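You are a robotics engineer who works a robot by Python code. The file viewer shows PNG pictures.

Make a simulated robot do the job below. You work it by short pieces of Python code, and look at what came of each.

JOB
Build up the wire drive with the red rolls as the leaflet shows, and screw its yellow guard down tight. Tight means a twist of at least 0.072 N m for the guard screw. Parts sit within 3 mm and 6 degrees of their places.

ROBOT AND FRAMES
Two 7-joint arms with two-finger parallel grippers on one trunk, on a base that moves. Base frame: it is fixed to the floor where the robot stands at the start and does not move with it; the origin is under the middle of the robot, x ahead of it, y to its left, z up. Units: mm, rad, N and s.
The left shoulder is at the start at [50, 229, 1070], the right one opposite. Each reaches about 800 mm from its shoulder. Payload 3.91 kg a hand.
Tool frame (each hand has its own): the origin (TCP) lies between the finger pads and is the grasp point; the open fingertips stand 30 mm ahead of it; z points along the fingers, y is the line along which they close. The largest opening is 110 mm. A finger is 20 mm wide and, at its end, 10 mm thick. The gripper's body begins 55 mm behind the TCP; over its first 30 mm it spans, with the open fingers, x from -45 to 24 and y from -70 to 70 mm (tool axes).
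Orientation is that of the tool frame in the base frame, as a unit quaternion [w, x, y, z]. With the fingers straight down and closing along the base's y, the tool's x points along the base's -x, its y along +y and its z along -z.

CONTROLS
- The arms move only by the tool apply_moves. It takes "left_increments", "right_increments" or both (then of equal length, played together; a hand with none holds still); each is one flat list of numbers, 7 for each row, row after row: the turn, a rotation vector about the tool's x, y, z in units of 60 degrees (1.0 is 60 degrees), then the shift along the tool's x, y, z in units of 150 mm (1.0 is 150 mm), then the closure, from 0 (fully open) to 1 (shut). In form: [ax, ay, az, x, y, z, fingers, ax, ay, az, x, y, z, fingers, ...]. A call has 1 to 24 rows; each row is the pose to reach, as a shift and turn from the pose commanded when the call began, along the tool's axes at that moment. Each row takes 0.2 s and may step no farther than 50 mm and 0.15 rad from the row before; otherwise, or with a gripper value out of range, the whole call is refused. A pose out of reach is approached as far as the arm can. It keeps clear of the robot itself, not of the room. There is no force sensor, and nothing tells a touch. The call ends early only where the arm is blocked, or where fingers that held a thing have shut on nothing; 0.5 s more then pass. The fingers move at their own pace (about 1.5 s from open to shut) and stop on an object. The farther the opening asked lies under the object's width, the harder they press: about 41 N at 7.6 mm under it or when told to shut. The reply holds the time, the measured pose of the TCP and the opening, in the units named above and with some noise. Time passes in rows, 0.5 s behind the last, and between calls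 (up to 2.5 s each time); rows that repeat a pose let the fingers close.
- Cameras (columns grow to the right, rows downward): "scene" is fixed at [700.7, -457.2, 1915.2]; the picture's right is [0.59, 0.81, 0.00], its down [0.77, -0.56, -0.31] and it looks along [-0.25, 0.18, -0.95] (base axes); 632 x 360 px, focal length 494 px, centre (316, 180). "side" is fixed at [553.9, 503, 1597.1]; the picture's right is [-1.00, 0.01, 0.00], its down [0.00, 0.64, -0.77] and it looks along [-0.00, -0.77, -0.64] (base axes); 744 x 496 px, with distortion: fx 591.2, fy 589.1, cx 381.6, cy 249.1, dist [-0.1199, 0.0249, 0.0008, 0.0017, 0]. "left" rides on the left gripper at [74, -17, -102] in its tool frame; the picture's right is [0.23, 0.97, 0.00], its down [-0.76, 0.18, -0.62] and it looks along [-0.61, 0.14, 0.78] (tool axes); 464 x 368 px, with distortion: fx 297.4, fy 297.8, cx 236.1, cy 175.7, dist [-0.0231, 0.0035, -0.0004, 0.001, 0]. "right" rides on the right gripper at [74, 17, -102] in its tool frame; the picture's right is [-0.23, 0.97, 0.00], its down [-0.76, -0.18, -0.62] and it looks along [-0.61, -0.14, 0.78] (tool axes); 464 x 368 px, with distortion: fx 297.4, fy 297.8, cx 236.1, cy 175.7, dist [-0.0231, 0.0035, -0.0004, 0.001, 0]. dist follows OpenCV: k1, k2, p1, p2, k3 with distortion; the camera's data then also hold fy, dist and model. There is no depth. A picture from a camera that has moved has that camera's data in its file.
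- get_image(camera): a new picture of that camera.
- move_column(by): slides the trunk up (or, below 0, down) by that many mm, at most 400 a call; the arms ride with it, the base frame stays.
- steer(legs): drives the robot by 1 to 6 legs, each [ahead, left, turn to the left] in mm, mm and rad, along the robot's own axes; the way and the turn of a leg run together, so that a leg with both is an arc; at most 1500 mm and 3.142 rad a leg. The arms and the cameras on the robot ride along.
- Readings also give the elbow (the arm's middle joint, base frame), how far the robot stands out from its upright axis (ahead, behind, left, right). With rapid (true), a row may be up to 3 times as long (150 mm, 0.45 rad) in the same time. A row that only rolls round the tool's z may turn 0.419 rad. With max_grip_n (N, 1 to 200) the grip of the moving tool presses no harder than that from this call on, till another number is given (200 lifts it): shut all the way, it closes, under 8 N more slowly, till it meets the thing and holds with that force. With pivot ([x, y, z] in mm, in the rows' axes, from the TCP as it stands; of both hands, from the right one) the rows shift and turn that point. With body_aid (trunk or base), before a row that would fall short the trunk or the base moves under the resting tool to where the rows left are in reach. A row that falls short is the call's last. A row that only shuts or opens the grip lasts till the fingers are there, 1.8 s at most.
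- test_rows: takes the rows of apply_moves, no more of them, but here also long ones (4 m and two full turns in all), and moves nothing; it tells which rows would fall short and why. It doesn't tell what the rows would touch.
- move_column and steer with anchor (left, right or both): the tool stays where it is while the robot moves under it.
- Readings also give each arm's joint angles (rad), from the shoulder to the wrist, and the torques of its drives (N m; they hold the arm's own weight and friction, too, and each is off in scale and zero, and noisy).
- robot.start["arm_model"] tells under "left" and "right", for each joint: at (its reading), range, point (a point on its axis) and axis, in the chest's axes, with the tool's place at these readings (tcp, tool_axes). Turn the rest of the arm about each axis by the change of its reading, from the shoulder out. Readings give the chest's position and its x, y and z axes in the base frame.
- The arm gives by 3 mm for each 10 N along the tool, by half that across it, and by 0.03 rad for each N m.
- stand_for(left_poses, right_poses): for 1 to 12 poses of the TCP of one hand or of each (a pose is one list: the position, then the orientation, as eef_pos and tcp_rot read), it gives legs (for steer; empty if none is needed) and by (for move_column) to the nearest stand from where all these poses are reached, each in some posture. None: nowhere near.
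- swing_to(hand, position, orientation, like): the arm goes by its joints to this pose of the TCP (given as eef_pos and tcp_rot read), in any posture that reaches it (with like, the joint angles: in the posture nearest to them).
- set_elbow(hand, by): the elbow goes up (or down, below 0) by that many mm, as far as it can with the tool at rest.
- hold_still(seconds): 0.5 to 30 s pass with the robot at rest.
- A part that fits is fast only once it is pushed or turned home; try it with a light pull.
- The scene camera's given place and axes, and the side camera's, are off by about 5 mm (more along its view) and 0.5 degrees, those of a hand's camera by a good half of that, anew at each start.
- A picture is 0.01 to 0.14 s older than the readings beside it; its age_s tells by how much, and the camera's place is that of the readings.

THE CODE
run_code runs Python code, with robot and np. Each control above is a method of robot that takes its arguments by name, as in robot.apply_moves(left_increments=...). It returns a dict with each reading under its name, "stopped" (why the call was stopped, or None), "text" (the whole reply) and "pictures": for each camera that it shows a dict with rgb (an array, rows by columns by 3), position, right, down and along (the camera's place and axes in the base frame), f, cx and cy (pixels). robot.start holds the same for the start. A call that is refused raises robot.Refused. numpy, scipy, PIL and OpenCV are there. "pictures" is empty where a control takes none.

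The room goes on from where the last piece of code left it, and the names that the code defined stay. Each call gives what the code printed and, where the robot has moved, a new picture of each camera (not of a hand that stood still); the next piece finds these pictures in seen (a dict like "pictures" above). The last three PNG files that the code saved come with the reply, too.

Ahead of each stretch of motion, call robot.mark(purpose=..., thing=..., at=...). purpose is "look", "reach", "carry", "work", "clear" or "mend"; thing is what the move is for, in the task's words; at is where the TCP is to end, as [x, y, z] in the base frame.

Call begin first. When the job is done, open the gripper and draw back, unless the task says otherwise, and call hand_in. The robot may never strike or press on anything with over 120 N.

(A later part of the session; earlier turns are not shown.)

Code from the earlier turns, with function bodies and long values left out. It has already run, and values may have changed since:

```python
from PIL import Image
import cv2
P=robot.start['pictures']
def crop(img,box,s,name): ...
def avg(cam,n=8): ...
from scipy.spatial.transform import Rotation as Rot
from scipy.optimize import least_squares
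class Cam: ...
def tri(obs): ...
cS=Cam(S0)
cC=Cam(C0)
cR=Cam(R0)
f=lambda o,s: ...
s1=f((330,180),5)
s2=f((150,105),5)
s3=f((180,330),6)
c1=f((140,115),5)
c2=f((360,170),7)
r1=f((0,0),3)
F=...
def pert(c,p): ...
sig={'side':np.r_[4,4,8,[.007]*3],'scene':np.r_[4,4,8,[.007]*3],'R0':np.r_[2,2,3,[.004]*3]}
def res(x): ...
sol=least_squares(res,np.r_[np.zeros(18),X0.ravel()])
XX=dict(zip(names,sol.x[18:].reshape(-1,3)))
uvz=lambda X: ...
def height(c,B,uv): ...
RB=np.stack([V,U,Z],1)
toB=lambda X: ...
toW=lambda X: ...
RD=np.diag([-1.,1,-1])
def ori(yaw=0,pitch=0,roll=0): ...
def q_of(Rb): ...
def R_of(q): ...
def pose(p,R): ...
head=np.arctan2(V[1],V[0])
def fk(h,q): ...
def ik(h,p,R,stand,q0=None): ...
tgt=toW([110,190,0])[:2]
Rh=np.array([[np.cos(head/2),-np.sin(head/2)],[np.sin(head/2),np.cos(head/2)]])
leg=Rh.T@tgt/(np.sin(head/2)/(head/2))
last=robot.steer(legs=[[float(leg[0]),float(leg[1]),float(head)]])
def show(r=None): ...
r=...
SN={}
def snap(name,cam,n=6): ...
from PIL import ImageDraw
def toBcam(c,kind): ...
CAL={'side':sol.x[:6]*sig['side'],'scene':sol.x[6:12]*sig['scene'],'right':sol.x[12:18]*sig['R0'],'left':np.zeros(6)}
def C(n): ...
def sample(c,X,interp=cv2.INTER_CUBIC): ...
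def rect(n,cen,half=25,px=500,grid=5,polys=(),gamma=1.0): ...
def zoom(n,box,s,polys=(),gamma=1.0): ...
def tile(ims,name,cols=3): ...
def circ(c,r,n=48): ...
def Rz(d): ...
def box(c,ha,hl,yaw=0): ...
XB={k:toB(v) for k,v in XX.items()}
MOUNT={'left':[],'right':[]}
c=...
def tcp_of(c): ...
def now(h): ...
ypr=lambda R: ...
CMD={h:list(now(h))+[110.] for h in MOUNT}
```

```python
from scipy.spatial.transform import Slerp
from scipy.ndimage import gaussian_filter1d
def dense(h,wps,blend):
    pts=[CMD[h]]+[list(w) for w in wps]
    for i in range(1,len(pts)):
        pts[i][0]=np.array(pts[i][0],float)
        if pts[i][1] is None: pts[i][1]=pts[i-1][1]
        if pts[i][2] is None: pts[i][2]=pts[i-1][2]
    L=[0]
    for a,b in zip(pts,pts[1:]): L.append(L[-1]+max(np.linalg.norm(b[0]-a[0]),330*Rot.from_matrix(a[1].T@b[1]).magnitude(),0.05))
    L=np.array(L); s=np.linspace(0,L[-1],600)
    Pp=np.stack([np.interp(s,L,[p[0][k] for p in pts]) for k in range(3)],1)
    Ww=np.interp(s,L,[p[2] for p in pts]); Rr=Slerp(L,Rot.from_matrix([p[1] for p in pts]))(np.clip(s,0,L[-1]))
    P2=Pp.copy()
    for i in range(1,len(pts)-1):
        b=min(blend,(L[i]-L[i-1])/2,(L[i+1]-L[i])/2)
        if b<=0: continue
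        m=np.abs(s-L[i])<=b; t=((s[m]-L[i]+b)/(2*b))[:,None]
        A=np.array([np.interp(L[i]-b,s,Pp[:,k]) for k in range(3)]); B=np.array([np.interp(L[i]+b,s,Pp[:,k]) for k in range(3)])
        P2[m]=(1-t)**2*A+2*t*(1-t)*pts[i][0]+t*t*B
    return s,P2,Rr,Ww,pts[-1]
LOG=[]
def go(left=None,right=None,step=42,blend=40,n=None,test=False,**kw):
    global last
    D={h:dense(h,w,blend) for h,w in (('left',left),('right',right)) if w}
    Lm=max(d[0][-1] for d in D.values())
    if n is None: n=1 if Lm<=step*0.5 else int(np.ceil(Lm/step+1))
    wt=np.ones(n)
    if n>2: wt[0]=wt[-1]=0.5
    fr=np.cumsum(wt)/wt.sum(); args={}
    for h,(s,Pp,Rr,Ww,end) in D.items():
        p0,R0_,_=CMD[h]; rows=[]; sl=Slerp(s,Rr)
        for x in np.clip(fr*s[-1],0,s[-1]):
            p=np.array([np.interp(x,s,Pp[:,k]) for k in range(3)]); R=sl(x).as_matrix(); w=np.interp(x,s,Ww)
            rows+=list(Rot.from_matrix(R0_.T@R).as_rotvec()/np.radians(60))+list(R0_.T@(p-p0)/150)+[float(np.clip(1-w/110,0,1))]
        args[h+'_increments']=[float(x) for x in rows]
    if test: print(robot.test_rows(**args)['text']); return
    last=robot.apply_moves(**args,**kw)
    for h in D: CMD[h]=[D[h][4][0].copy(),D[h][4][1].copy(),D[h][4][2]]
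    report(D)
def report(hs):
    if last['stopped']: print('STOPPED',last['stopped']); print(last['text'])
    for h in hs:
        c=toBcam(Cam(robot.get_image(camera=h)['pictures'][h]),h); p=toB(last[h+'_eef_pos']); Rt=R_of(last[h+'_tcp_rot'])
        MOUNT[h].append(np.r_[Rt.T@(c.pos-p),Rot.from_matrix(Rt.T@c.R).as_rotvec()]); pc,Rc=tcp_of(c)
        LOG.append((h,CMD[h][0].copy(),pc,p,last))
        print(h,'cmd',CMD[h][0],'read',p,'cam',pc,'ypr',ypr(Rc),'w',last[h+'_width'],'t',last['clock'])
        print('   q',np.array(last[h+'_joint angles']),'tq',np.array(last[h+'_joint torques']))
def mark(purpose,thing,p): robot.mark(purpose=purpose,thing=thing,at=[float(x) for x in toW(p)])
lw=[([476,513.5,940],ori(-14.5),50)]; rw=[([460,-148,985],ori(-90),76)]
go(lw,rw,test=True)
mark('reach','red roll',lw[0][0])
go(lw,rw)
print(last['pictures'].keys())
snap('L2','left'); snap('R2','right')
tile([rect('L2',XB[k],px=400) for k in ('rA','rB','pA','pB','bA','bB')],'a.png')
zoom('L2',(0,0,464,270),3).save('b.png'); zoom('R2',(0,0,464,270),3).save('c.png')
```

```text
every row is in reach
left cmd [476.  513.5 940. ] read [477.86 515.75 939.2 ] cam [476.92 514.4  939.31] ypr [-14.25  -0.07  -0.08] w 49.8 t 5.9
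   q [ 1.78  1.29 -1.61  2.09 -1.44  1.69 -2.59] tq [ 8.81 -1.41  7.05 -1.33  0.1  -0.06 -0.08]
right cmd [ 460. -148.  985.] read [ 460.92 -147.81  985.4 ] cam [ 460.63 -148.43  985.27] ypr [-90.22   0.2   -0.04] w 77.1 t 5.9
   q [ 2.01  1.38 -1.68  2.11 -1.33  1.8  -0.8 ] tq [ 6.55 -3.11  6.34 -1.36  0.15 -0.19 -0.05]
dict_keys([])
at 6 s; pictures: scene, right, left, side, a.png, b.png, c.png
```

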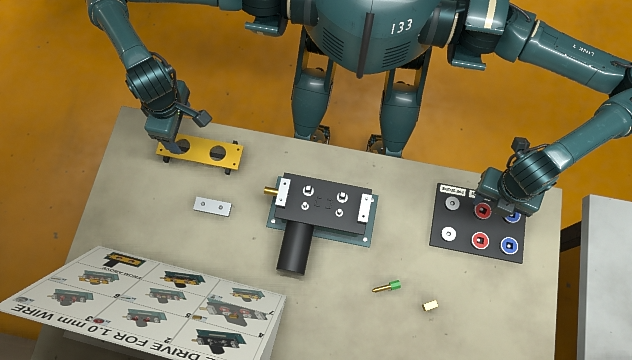

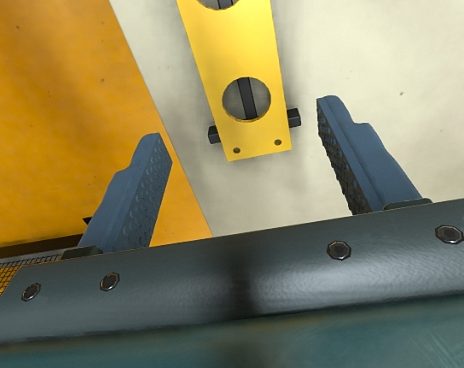

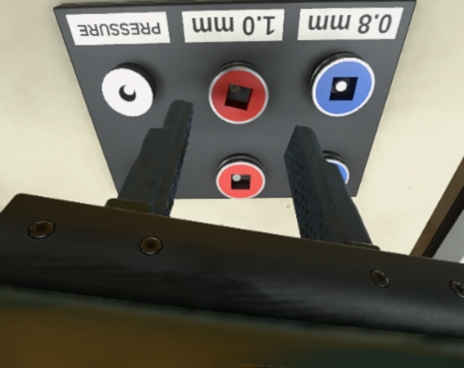

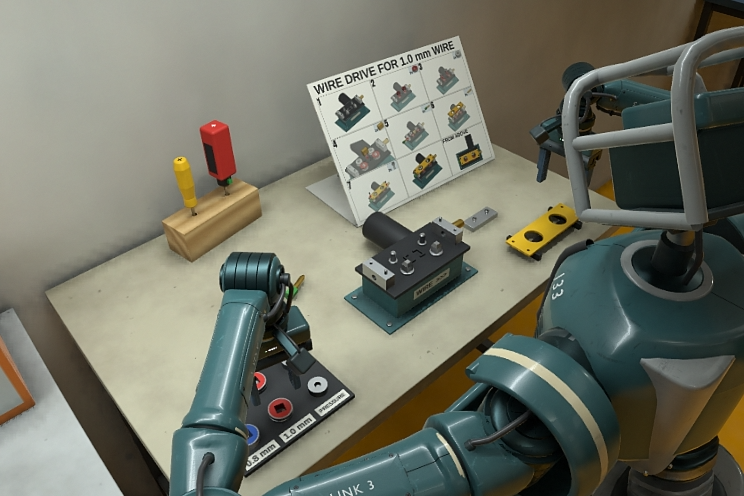

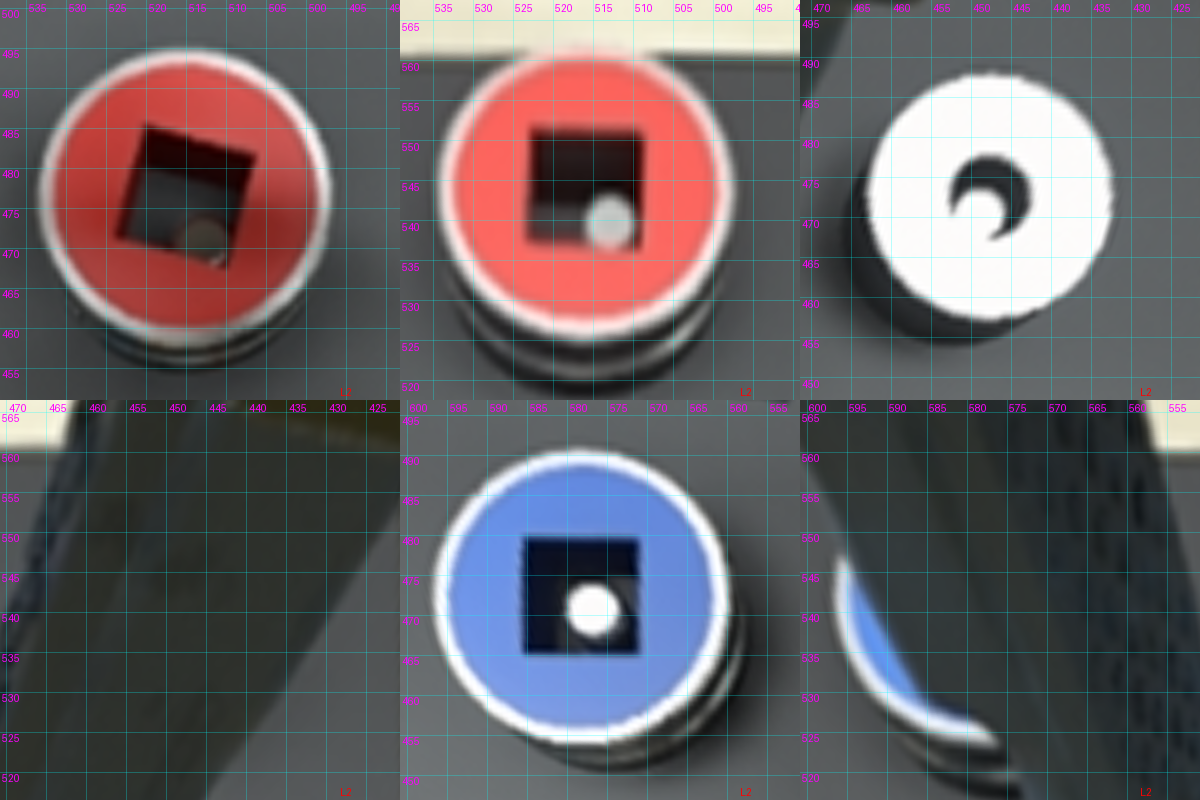

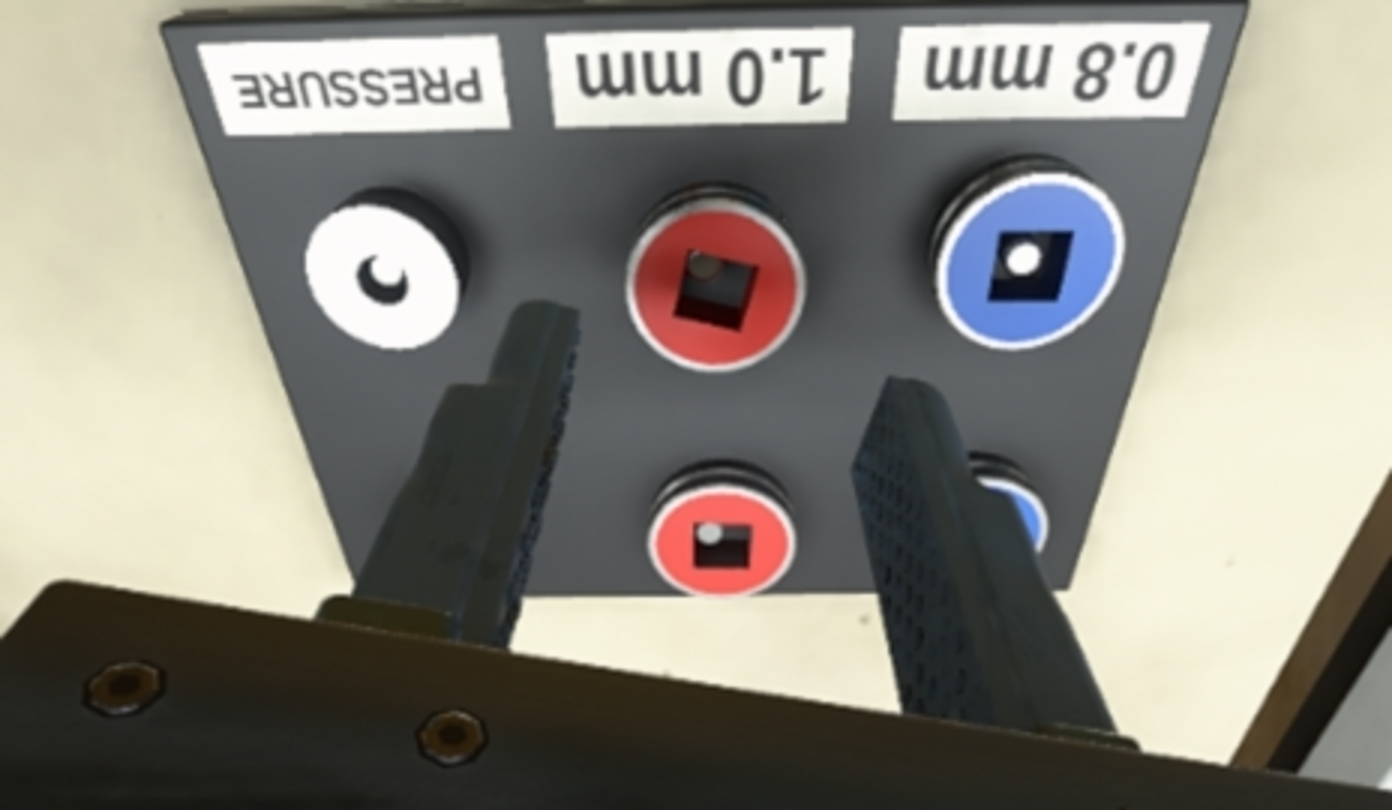

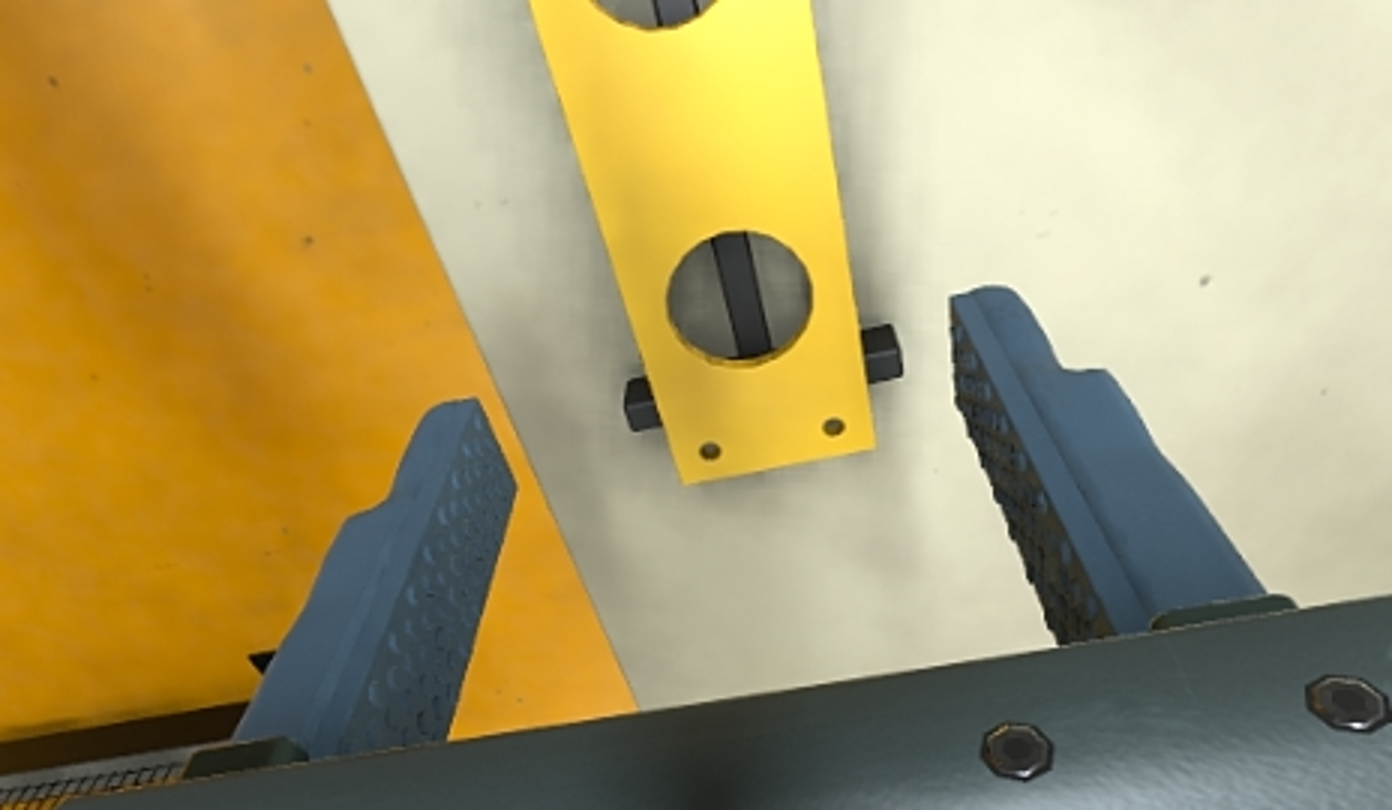

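```python
print(np.array(MOUNT['left'])*[1,1,1,1e3,1e3,1e3]); print(np.array(MOUNT['right'])*[1,1,1,1e3,1e3,1e3])
for h in MOUNT: print(Rot.from_rotvec(np.mean(MOUNT[h],0)[3:]).as_matrix().T*1000)
from scipy.ndimage import map_coordinates
def chan(c,ch):
    a=c.rgb.astype(float); return a@np.array(ch,float)
GR=(1/3,1/3,1/3)
def edges(c,Pm,Nm,rng,pol,ch=GR,minstr=4):
    "find edge along 3D normals Nm from model points Pm; returns offsets (mm), strengths"
    g=chan(c,ch); t=np.linspace(-rng,rng,61); X=Pm[:,None]+Nm[:,None]*t[None,:,None]; uv=c.proj(X)-.5
    v=map_coordinates(g,[uv[...,1],uv[...,0]],order=3,mode='nearest'); d=np.gradient(gaussian_filter1d(v,1.5,axis=1),t,axis=1)
    d=np.abs(d) if pol==0 else d*pol
    k=np.argmax(d[:,2:-2],1)+2; i=np.arange(len(k)); a,b,e=d[i,k-1],d[i,k],d[i,k+1]
    off=t[k]+(t[1]-t[0])*np.clip(.5*(a-e)/(a-2*b+e-1e-9),-1,1)
    ok=(b>minstr)&(uv[...,0].min(1)>1)&(uv[...,1].min(1)>1)&(uv[...,0].max(1)<g.shape[1]-2)&(uv[...,1].max(1)<g.shape[0]-2)
    return off,ok
def fitcirc(n,cen,r,pol=-1,ch=GR,rng=3,arcs=None,it=3):
    c=C(n); cen=np.array(cen,float); a=np.radians(np.arange(0,360,5.) if arcs is None else np.concatenate([np.arange(x,y,4.) for x,y in arcs])); N=np.stack([np.cos(a),np.sin(a),0*a],1)
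    for i in range(it):
        off,ok=edges(c,cen+r*N,N,rng if i==0 else max(rng*.6,min(rng,1.2)),pol,ch); Q=(cen+(r+off)[:,None]*N)[ok]
        so=least_squares(lambda x:np.hypot(Q[:,0]-x[0],Q[:,1]-x[1])-x[2],[cen[0],cen[1],r],loss='cauchy',f_scale=.25); cen[:2]=so.x[:2]; r=so.x[2]
    return cen,round(r,2),round(float(np.median(np.abs(so.fun))),2)
def fitbox(n,cen,ha,hl,yaw,pol=1,ch=GR,rng=2,it=3,frac=.7):
    c=C(n); x=np.array([cen[0],cen[1],ha,hl,yaw],float); s=np.linspace(-frac,frac,13)
    for i in range(it):
        Pm=[];Nm=[];ax=[]
        for k in (0,1):
            for sg in (1,-1):
                for t in s:
                    p=np.zeros(3); p[k]=sg*x[2+k]; p[1-k]=t*x[3-k]; q=np.zeros(3); q[k]=sg; Pm.append(p);Nm.append(q);ax.append(k)
        Pm=np.array(Pm);Nl=np.array(Nm);ax=np.array(ax); Rm=Rz(x[4]); Pm=Pm@Rm.T+[x[0],x[1],cen[2]]; Nm=Nl@Rm.T
        off,ok=edges(c,Pm,Nm,rng if i==0 else rng*.7,pol,ch); Q=(Pm+off[:,None]*Nm)
        so=least_squares(lambda y:((((Q-[y[0],y[1],0])@Rz(y[4]))*Nl).sum(1)-y[2+ax])[ok],x,loss='cauchy',f_scale=.25); x=so.x
    return np.array([x[0],x[1],cen[2]]),x[2:],round(float(np.median(np.abs(so.fun))),2)
OBS={k:{({'side':'side0','scene':'scene0'}.get(c,c)):uv for c,uv in o.items()} for k,o in F.items() if k not in('green','tip','brass')}
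def obs_circ(k,n,cen,r,**kw):
    o=fitcirc(n,cen,r,**kw); OBS.setdefault(k,{})[n]=C(n).proj(o[0]); print(k,n,*o); return o
REDC=(1,-.5,-.5); BLUC=(-.8,-.2,1)
for k,ch,ns in (('rA',REDC,['side0','scene0','L2']),('rB',REDC,['side0','scene0','L1','L2']),('bA',BLUC,['side0','scene0','L2']),('bB',BLUC,['side0','scene0','L1'])):
    for n in ns: obs_circ(k,n,XB[k],16.3,ch=ch,rng=4)
for k,ns in (('pA',['side0','scene0','L2','R0']),('pB',['side0','scene0'])):
    for n in ns: obs_circ(k,n,XB[k],15,rng=4)
print(fitbox('L2',[476.5,515,869.2],7.3,7.3,-15,ch=(1,0,0)),fitbox('L2',[544,516,869.2],7.3,7.3,-1,ch=REDC))
def fingers(n,hx=10,zt=30):
    p,R=tcp_of(SN[n]); w=SN[n].w/2
    return [np.array([[hx,s*w,-20],[hx,s*w,zt],[-hx,s*w,zt],[-hx,s*w,-20]])@R.T+p for s in (1,-1)]
tile([zoom('L1',(85,70,155,160),6,fingers('L1'),.6),zoom('L1',(320,120,390,210),6,fingers('L1'),.6),zoom('L2',(140,85,210,175),6,fingers('L2'),.6),zoom('L2',(265,110,335,200),6,fingers('L2'),.6)],'a.png',4)
tile([zoom('R1',(90,120,160,210),6,fingers('R1'),.6),zoom('R0',(335,70,405,160),6,fingers('R1')*0,.6),zoom('R2',(120,115,190,205),6,fingers('R2'),.6),zoom('R2',(295,80,365,170),6,fingers('R2'),.6)],'b.png',4)
```

```text
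[[  73.3   -16.3  -102.1  -566.13 -449.19 1286.51]
 [  74.58  -19.26 -102.25 -566.21 -450.72 1286.68]]
[[  73.27   17.35 -101.6  -477.04 -604.32 1726.7 ]
 [  72.02   16.37 -101.39 -478.33 -601.59 1723.85]]
[[ 227.95  973.67    0.77]
 [-761.94  178.87 -622.46]
 [-606.21  141.3   782.65]]
[[-228.9   973.45   -0.05]
 [-761.51 -179.1  -622.92]
 [-606.39 -142.55  782.28]]
rA side0 [476.43 513.26 869.25] 16.27 0.04
rA scene0 [475.87 513.51 869.25] 15.82 0.22
rA L2 [476.53 515.21 869.25] 16.48 0.04
rB side0 [543.27 513.78 869.1 ] 16.26 0.08
rB scene0 [542.58 514.2  869.1 ] 15.89 0.22
rB L1 [541.4 516.8 869.1] 16.32 0.11
rB L2 [543.92 515.91 869.1 ] 16.49 0.05
bA side0 [472.34 575.88 869.17] 16.36 0.07
bA scene0 [471.28 576.21 869.17] 15.97 0.15
bA L2 [472.27 578.34 869.17] 16.67 0.05
bB side0 [541.83 575.98 869.75] 16.34 0.08
bB scene0 [541.63 575.66 869.75] 15.79 0.21
bB L1 [540.07 578.83 869.75] 16.34 0.14
pA side0 [472.13 446.4  869.51] 15.07 0.11
pA scene0 [472.28 446.28 869.51] 15.3 0.15
pA L2 [472.62 447.66 869.51] 15.23 0.05
pA R0 [472.46 447.14 869.51] 15.5 0.22
pB side0 [541.95 445.61 868.96] 15.15 0.13
pB scene0 [541.52 446.18 868.96] 15.45 0.14
(array([476.53, 515.22, 869.2 ]), array([  7.25,   7.29, -15.04]), 0.05) (array([543.99, 515.99, 869.2 ]), array([ 7.12,  7.12, -3.35]), 0.11)
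at 6 s; pictures: a.png, b.png
```

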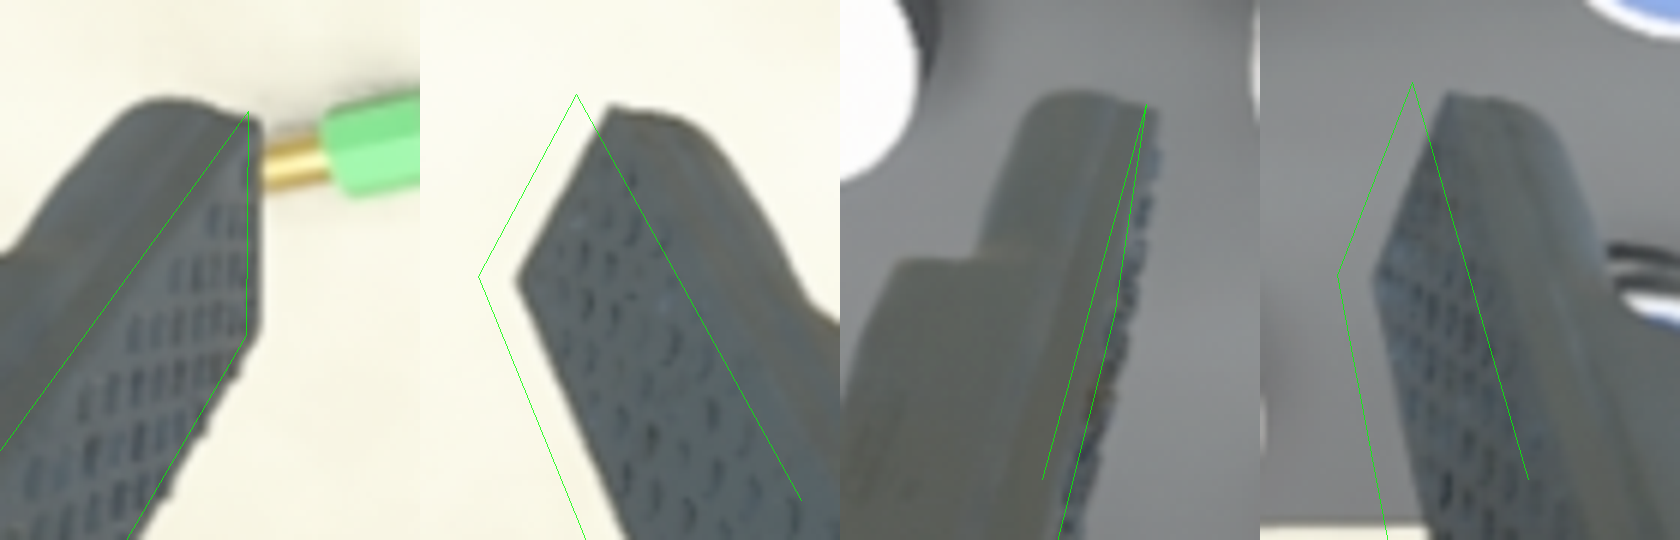

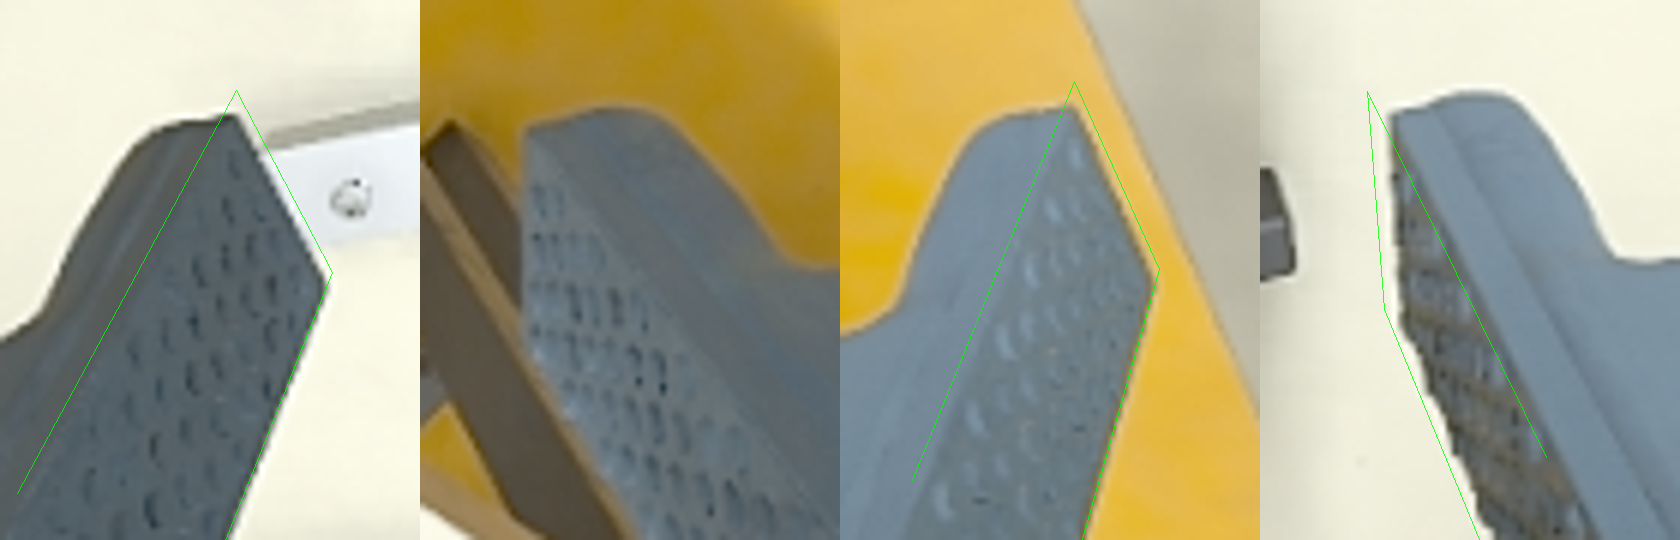

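```python
def _m(s):
    R=np.array([[s*.2284,.9736,0],[-.7617,s*.1787,-.6227],[-.6063,s*.1422,.7825]]).T; u,_,v=np.linalg.svd(R); return np.array([74,-s*17.3,-102.]),u@v
NOM={'left':_m(1),'right':_m(-1)}
def tcp_of(c):
    m,Rm=NOM[c.kind]; Rt=c.R@Rm.T; return c.pos-Rt@m,Rt
SN['R0'].w=110.
g=lambda o,x,y,s=6:np.array([o[0]+x/s,o[1]+y/s])
FING=[('L1',-1,1,g((85,70),262,122)),('L1',-1,-1,g((85,70),260,332)),('L1',1,1,g((320,120),189,104)),('L1',1,-1,g((320,120),95,281)),
('L2',-1,1,g((140,85),319,110)),('L2',1,1,g((265,110),186,92)),('L2',1,-1,g((265,110),112,278)),
('R1',-1,1,g((90,120),236,114)),('R1',-1,-1,g((90,120),327,289)),('R0',1,1,g((335,70),104,128)),('R0',1,-1,g((335,70),103,345)),
('R2',-1,1,g((120,115),232,105)),('R2',-1,-1,g((120,115),313,286)),('R2',1,1,g((295,80),128,116)),('R2',1,-1,g((295,80),138,328))]
def blob(n,uv,r=3,sign=-1,ch=GR):
    a=chan(SN[n],ch); uv=np.array(uv,float)
    for i in range(4):
        yy,xx=np.mgrid[max(0,int(uv[1]-r-2)):min(a.shape[0],int(uv[1]+r+3)),max(0,int(uv[0]-r-2)):min(a.shape[1],int(uv[0]+r+3))]; d=np.hypot(xx+.5-uv[0],yy+.5-uv[1]); v=a[yy,xx]
        bg=np.median(v[(d>r-.5)&(d<r+1.5)]); w=np.clip(sign*(v-bg),0,None)*(d<=r); w=np.clip(w-.2*w.max(),0,.5*w.max())
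        uv=np.array([(w*(xx+.5)).sum(),(w*(yy+.5)).sum()])/w.sum()
    return uv
def add(k,n,uv,r=None,sign=-1): OBS.setdefault(k,{})[n]=np.array(uv,float) if r is None else blob(n,uv,r,sign)
ra=f((220,10),6); rb=f((0,20),6); la=f((110,0),5); t3=f((0,0),3)
add('outhole','R1',ra(251,666),3.5); add('sq2','R1',ra(523,604)); add('pin2','R1',ra(534,767)); add('baseFR','R1',ra(50,316)); add('baseFL','R1',ra(1208,61))
add('gh1','R1',rb(895,376),4); add('gh2','R1',rb(823,201),4); add('gh3','R1',rb(184,541),4); add('gh4','R1',rb(78,389),4)
add('gh3','R2',t3(833,427),5); add('gh4','R2',t3(710,451),5); add('gh3','scene0',c1(105,175),2.5); add('gh4','scene0',c1(128,103),2.5)
add('scr1','R1',rb(1043,770)); add('scr2','R1',rb(890,799))
for k in ('gh1','gh2','inhole','outhole'):
    for n in ('side0','scene0','R0'): add(k,n,OBS[k][n],2.5 if n!='R0' else 3.5)
add('boltFR','R1',ra(123,376),5,1); add('boltFL','R1',ra(1139,156),6,1); add('boltFR','R0',r1(316,319),5,1); add('boltFL','R0',r1(692,517),4.5,1); add('boltFR','side0',s1(688,443)); add('boltFL','side0',s1(296,719))
# specks on the bench
add('k1','scene0',c1(731,187),2.5); add('k1','R0',r1(364,160),4); add('k1','side0',s1(860,550),2.5)
add('k2','scene0',c2(289,624),2.5); add('k2','L1',la(262,206),3); add('k2','side0',s2(792,1052),2.5)
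add('k3','scene0',c2(738,714),2.5); add('k3','L1',la(885,361),3.5); add('k3','side0',s3(369,163),2.5)
add('k4','scene0',c2(947,678),2.5); add('k4','L1',la(1184,324),3); add('k4','side0',s3(222,338),2.5)
add('k5','R1',rb(514,862),3); add('k5','R2',t3(1204,281),3.5); add('k5','scene0',c1(70,418),2)
add('k4','L2',t3(866,619),3) if False else None
add('trBR','L1',la(557,68)); add('trBR','scene0',c2(487,523)); add('trBR','side0',s3(703,71))
add('trBL','L1',la(1459,320)); add('trBL','scene0',c2(1137,653)); add('trBL','side0',s3(72,479)); add('trBL','L2',t3(1070,589))
add('trFR','L2',t3(163,27)); add('trFR','scene0',c2(544,91)); add('trFR','side0',s3(1050,391)); add('trFR','R0',r1(974,541))
PZ={}   # extra per-picture pose corrections
def C(n):
    c=pert(SN[n],CAL[SN[n].kind]); return c
def BA(verbose=True,psig=0.25):
    global XB,FP,PZ
    ks=[k for k in OBS if len(OBS[k])>1]; kinds=['side','scene','left','right']; ns=sorted({n for k in ks for n in OBS[k]}); hs=[n for n in ns if SN[n].kind in NOM]
    sg={'side':sig['side'],'scene':sig['scene'],'left':sig['R0'],'right':sig['R0']}
    X0=np.array([tri([(C(n),uv) for n,uv in OBS[k].items()])[0] for k in ks]); idx={n:[i for i,k in enumerate(ks) if n in OBS[k]] for n in ns}; UV={n:np.array([OBS[ks[i]][n] for i in idx[n]]) for n in ns}
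    ps=np.r_[[psig]*3,[psig/300]*3]; o=28+6*len(hs); sp=[i for i,k in enumerate(ks) if k[0]=='k']
    def cams_(x):
        cal={k:x[6*i:6*i+6]*sg[k] for i,k in enumerate(kinds)}
        return cal,{n:pert(SN[n],cal[SN[n].kind]+(x[28+6*hs.index(n):34+6*hs.index(n)]*ps if n in hs else 0)) for n in ns}
    def res(x,det=False):
        cal,cs=cams_(x); X=x[o:].reshape(-1,3); e={n:cs[n].proj(X[idx[n]])-UV[n] for n in ns}
        hx,zt_,dw,x0=np.array([10,30,0,0])+x[24:28]*[.7,.7,.7,.3]; fe=[]
        for n,s,sx,uv in FING:
            p,R=tcp_of(SN[n]); fe.append(pert(SN[n],cal[SN[n].kind]).proj(p+R@[x0+sx*hx,s*(SN[n].w/2+dw),zt_])-uv)
        if det: return e,np.array(fe),(hx,zt_,dw,x0)
        return np.concatenate([x[:o],np.ravel(fe)/.5,(X[sp,2]-X[sp,2].mean())/.1]+[v.ravel()/.3 for v in e.values()])
    so=least_squares(res,np.r_[np.concatenate([CAL[k]/sg[k] for k in kinds]),np.zeros(o-24),X0.ravel()],loss='soft_l1',f_scale=2,max_nfev=25)
    cal,cs=cams_(so.x); CAL.update(cal); XB.update(dict(zip(ks,so.x[o:].reshape(-1,3)))); e,fe,FP=res(so.x,True)
    for k in kinds: print(k,cal[k]*[1,1,1,1e3,1e3,1e3])
    print('fingers',np.array(FP),np.abs(fe).max())
    for n in ns:
        if n in hs: PZ[n]=so.x[28+6*hs.index(n):34+6*hs.index(n)]*ps
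        if verbose: print(n,'rms %.2f'%np.sqrt((e[n]**2).mean()),[(ks[i],np.round(v,1).tolist()) for i,v in zip(idx[n],e[n]) if np.abs(v).max()>.7],PZ[n]*[1,1,1,1e3,1e3,1e3] if n in hs else '')
BA()
for k in OBS: print(k,XB[k])
```

```text
side [ 1.23 -0.08  1.21 -1.62 -1.14  0.1 ]
scene [ 3.32  0.6   2.62 -6.65  2.31 -4.28]
left [-2.02 -0.52  0.01 -1.01 -4.24  0.49]
right [-0.65 -1.54 -0.38 -2.13 -3.94 -1.99]
fingers [ 9.64 29.83  0.9   0.06] 0.6706048326088876
L1 rms 0.10 [] [ 0.01 -0.02  0.05 -0.01  0.18 -0.16]
L2 rms 0.12 [] [-0.02  0.03  0.02 -0.09 -0.29  0.28]
R0 rms 0.24 [('baseFL', [0.5, 0.8])] [ 0.15  0.02 -0.18 -0.21  0.37  0.54]
R1 rms 0.15 [] [-0.18  0.02  0.14 -0.17 -0.74 -0.72]
R2 rms 0.11 [] [ 0.01 -0.1  -0.09  0.35  0.18  0.01]
scene0 rms 0.14 [] 
side0 rms 0.13 [] 
inhole [558.9  255.48 944.01]
outhole [523.12  86.08 944.12]
sq1 [522.15 206.37 941.29]
sq2 [521.89 135.   942.08]
pin1 [556.57 206.5  940.91]
pin2 [556.85 134.86 941.07]
scr1 [580.61 -48.8  867.78]
scr2 [580.58 -88.96 867.34]
gh1 [479.17 -43.81 871.78]
gh2 [443.3  -43.78 871.44]
baseFL [482.   284.56 853.8 ]
baseBL [599.23 284.71 853.01]
baseFR [482.17  56.26 853.51]
pA [472.01 445.09 870.03]
pB [541.3  445.03 870.28]
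rA [475.68 512.38 870.45]
rB [542.14 512.98 870.79]
bA [471.41 574.82 870.7 ]
bB [541.04 574.95 870.66]
gh3 [ 479.34 -214.18  871.75]
gh4 [ 443.5  -214.24  871.7 ]
boltFR [496.86  68.8  857.59]
boltFL [496.26 272.61 858.41]
k1 [420.76  61.11 850.55]
k2 [611.48 355.98 850.55]
k3 [611.46 494.21 850.55]
k4 [587.99 555.32 850.55]
k5 [ 587.35 -204.29  850.55]
trBR [570.2  410.65 858.16]
trBL [570.36 609.17 857.79]
trFR [427.31 410.22 855.75]
at 6 s; pictures: none, as the robot has not moved
```

```python
def T(*o): X,e=tri([(C(n),uv) for n,uv in o]); print(X,e); return X
T(('R1',ra(163,463)),('side0',s1(700,333)),('scene0',c1(723,290)),('R0',r1(286,388)))
T(('R1',ra(1260,238)),('side0',s1(326,583)),('scene0',c1(1160,372)),('R0',r1(680,583)))
T(('R1',ra(505,560)),('side0',s1(531,354)),('scene0',c1(842,379)))
T(('R1',ra(518,721)),('side0',s1(460,309)),('scene0',c1(825,455)))
a=XB['rB']; b=XB['bA']; p=XB['pA']
pl=[circ(x-[0,0,dz],r) for x,r in((a,18),(b,18),(p,15)) for dz in (0,14)]
tile([zoom('L2',(205,140,275,210),7,pl,.6),zoom('L2',(305,45,380,120),7,pl,.6),zoom('L2',(95,55,165,125),7,pl,.6)],'a.png')
print(fitbox('L2',XB['rA'],7.3,7.3,-15,ch=(1,0,0)),fitbox('L2',XB['rB'],7.3,7.3,-1,ch=(1,0,0)),fitbox('L1',XB['rB'],7.3,7.3,-1,ch=REDC))
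print(fitbox('R1',XB['sq2'],4.3,4.3,0,pol=-1,rng=1.5))
tile([rect('R1',[539,171,925],half=60,px=700,grid=10),rect('scene0',[539,171,925],half=60,px=700,grid=10),rect('R0',[539,171,925],half=60,px=700,grid=10),rect('side0',[539,171,925],half=60,px=700,grid=10)],'b.png',2)
```

```text
[492.41  76.84 919.19] [[-0.2, 0.3], [0.0, -0.0], [-0.0, -0.1], [0.4, -0.0]]
[491.98 264.19 920.4 ] [[-0.5, -0.2], [-0.1, 0.1], [-0.2, -0.0], [0.3, 0.4]]
[522.1  134.91 924.37] [[-0.5, 0.3], [-0.2, 0.1], [0.1, -0.2]]
[556.19 134.89 924.86] [[-0.3, 0.0], [0.0, -0.1], [0.2, 0.0]]
(array([475.6 , 512.47, 870.45]), array([  7.2 ,   7.23, -15.17]), 0.05) (array([542.23, 512.95, 870.79]), array([ 7.11,  7.1 , -2.34]), 0.08) (array([542.06, 512.95, 870.79]), array([ 6.99,  7.01, -2.92]), 0.05)
(array([522.25, 135.51, 942.08]), array([4.19, 4.21, 1.74]), 0.11)
at 6 s; pictures: a.png, b.png
```

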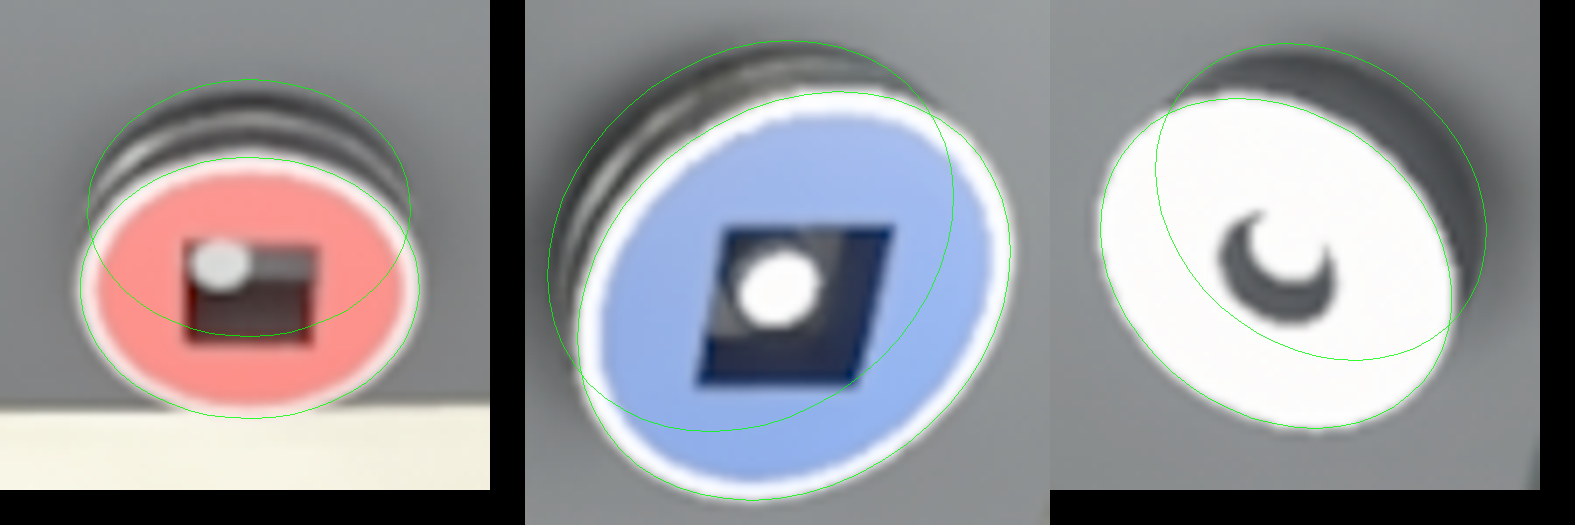

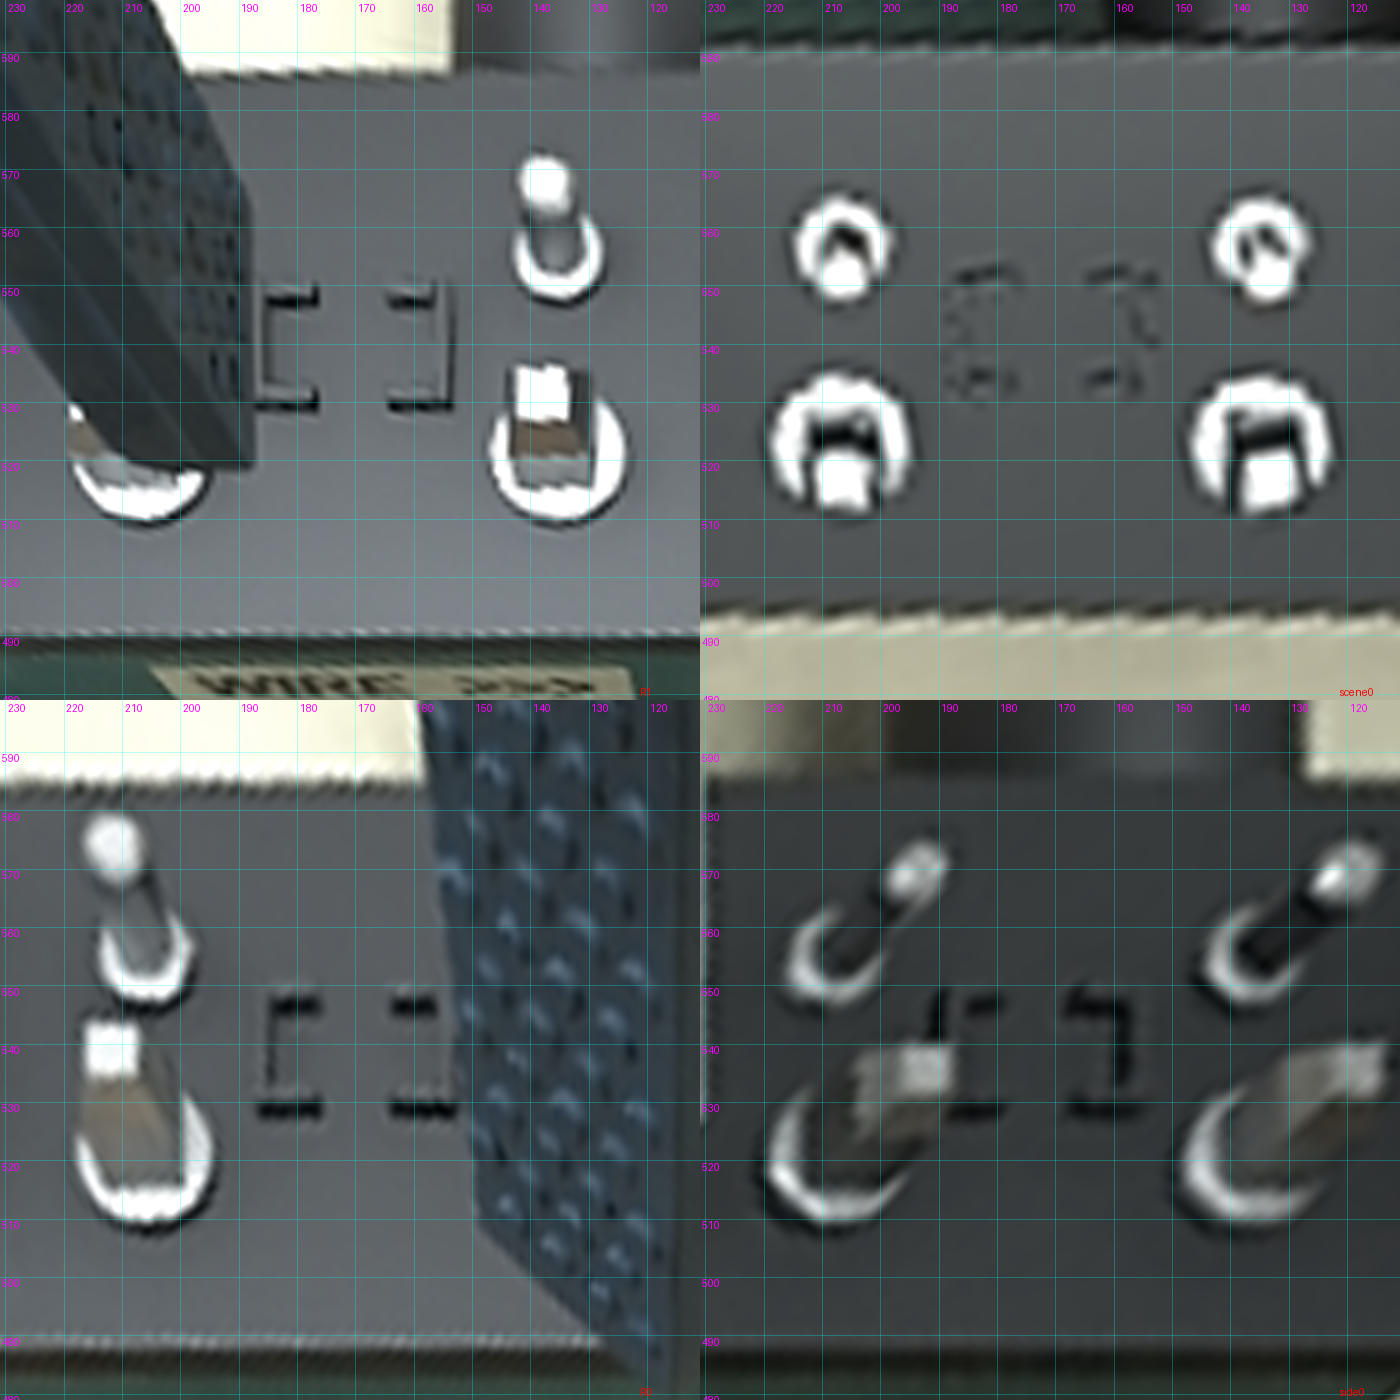

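```python
def comp(h,wps):
    "correct waypoints for the present offset between commanded and reached pose"
    p,R=now(h); dp=p-CMD[h][0]; dR=R.T@CMD[h][1]
    return [(np.array(a,float)-dp,None if b is None else b@dR,c) for a,b,c in wps]
def resync(h):
    p,R=now(h); CMD[h][0]=p; CMD[h][1]=R
def grip(h,w,**kw):
    global last
    last=robot.apply_moves(**{h+'_increments':[0,0,0,0,0,0,float(np.clip(1-w/110,0,1))]},**kw); CMD[h][2]=w; report([h])
resync('left')
g0=np.array([475.65,512.4,890.0])
mark('reach','red roll',g0)
go([(g0,ori(-15.1),46)],step=25)
snap('L3','left')
o=obs_circ('rA','L3',XB['rA'],16.3,ch=REDC,arcs=[(-60,30),(120,210)])
print(fitbox('L3',XB['rA'],7.2,7.2,-15,ch=(1,0,0)))
zoom('L3',(120,20,360,220),4,gamma=.7).save('a.png')
```

```text
left cmd [475.65 512.4  890.  ] read [476.52 513.86 889.3 ] cam [477.01 514.13 889.13] ypr [-15.44  -0.04  -0.06] w 46.2 t 7.0
   q [ 1.67  1.3  -1.66  2.12 -1.54  1.57 -2.61] tq [ 8.8  -0.56  7.25 -0.31  0.09 -0.08 -0.02]
rA L3 [475.7  513.2  870.45] 16.31 0.04
(array([475.77, 513.19, 870.45]), array([  7.16,   7.25, -14.59]), 0.05)
at 7 s; pictures: scene, left, side, a.png
```

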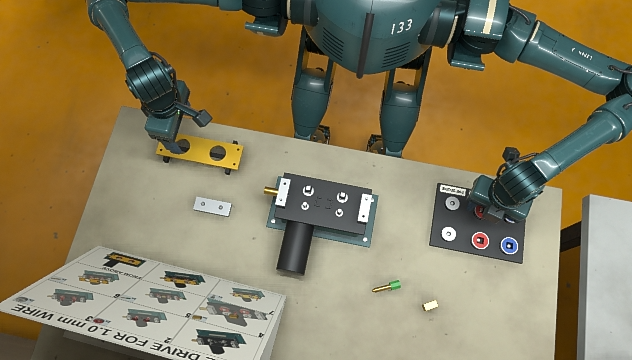

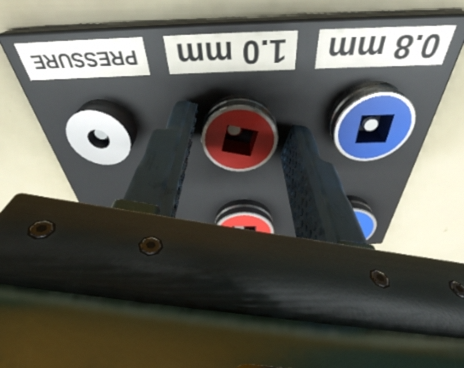

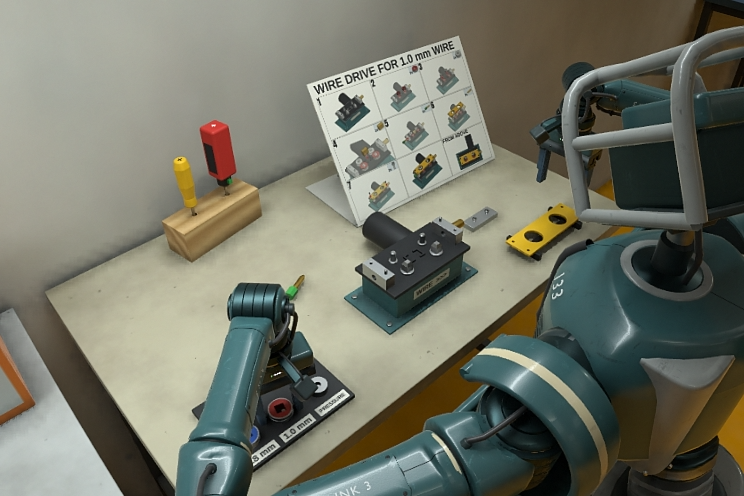

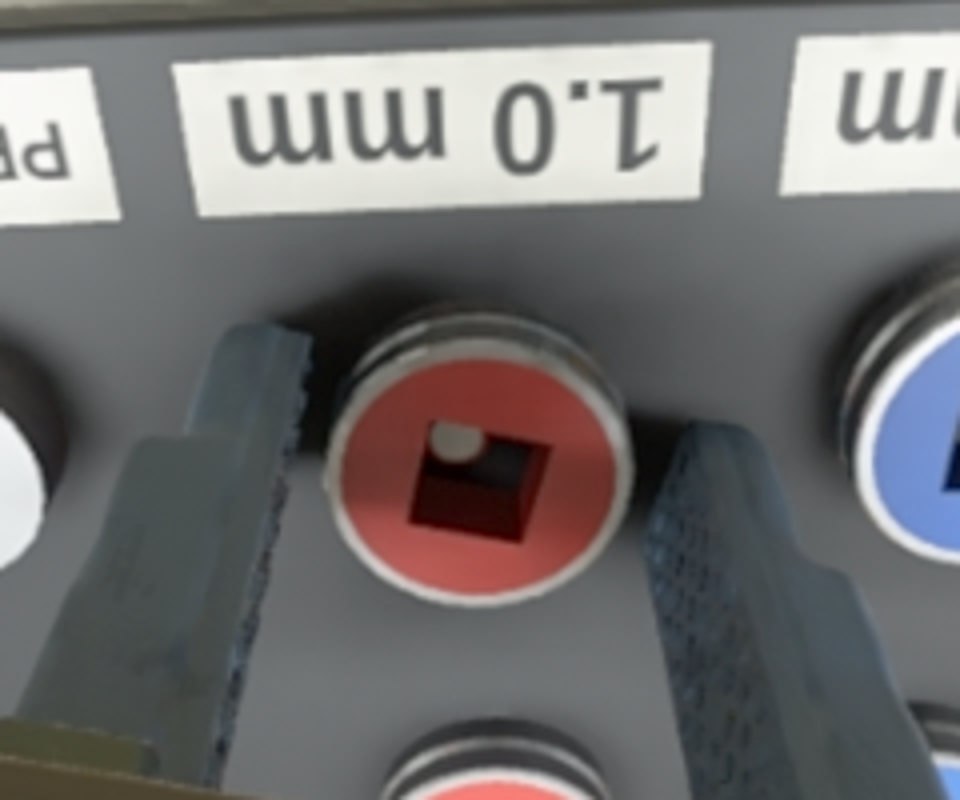

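```python
def grip(h,w,d=None,R=None,**kw):
    global last
    cl=lambda w:float(np.clip(1-w/110,0,1)); s=[0.]*3 if d is None else list(CMD[h][1].T@np.array(d,float)/150)
    a=[0.]*3 if R is None else list(Rot.from_matrix(CMD[h][1].T@R).as_rotvec()/np.radians(60))
    rows=([] if d is None else a+s+[cl(CMD[h][2])])+a+s+[cl(w)]
    last=robot.apply_moves(**{h+'_increments':[float(x) for x in rows]},**kw); CMD[h][2]=w
    if d is not None: CMD[h][0]=CMD[h][0]+d
    if R is not None: CMD[h][1]=R
    report([h])
grip('left',28,d=[-1,-1,0])
snap('L4','left')
def inhand(n,X):
    p,R=tcp_of(SN[n]); return R.T@(X-p)
o=fitbox('L4',XB['rA'],7.2,7.2,-15,ch=(1,0,0)); print(o,inhand('L4',o[0]))
if 31<last['left_width']<38:
    p=CMD['left'][0]; tg=[522,135,983]
    mark('carry','red roll',tg)
    go([(p+[0,0,40],ori(-15.1),None),([495,400,995],ori(-8),None),([518,180,997],ori(0),None),(tg,ori(0),None)])
    snap('L5','left'); zoom('L5',(100,20,420,240),4,gamma=.7).save('a.png')
```

```text
left cmd [474.65 511.4  890.  ] read [476.49 512.52 889.  ] cam [476.54 513.07 888.51] ypr [-15.46  -0.13  -0.06] w 35.6 t 7.7
   q [ 1.67  1.3  -1.65  2.12 -1.54  1.57 -2.6 ] tq [ 8.53 -1.31  7.24 -0.66  0.05 -0.09 -0.06]
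(array([475.72, 513.07, 870.45]), array([  7.17,   7.21, -15.82]), 0.05) [ 0.74 -0.2  18.06]
left cmd [522. 135. 983.] read [523.13 136.03 982.9 ] cam [521.33 135.78 983.24] ypr [-0.38  0.08  0.1 ] w 35.5 t 10.6
   q [ 1.87  0.07 -1.59  1.49 -1.28  1.6  -1.74] tq [13.51  1.41  7.48 -1.94 -0.04 -0.25 -0.05]
at 11 s; pictures: scene, left, side, a.png
```

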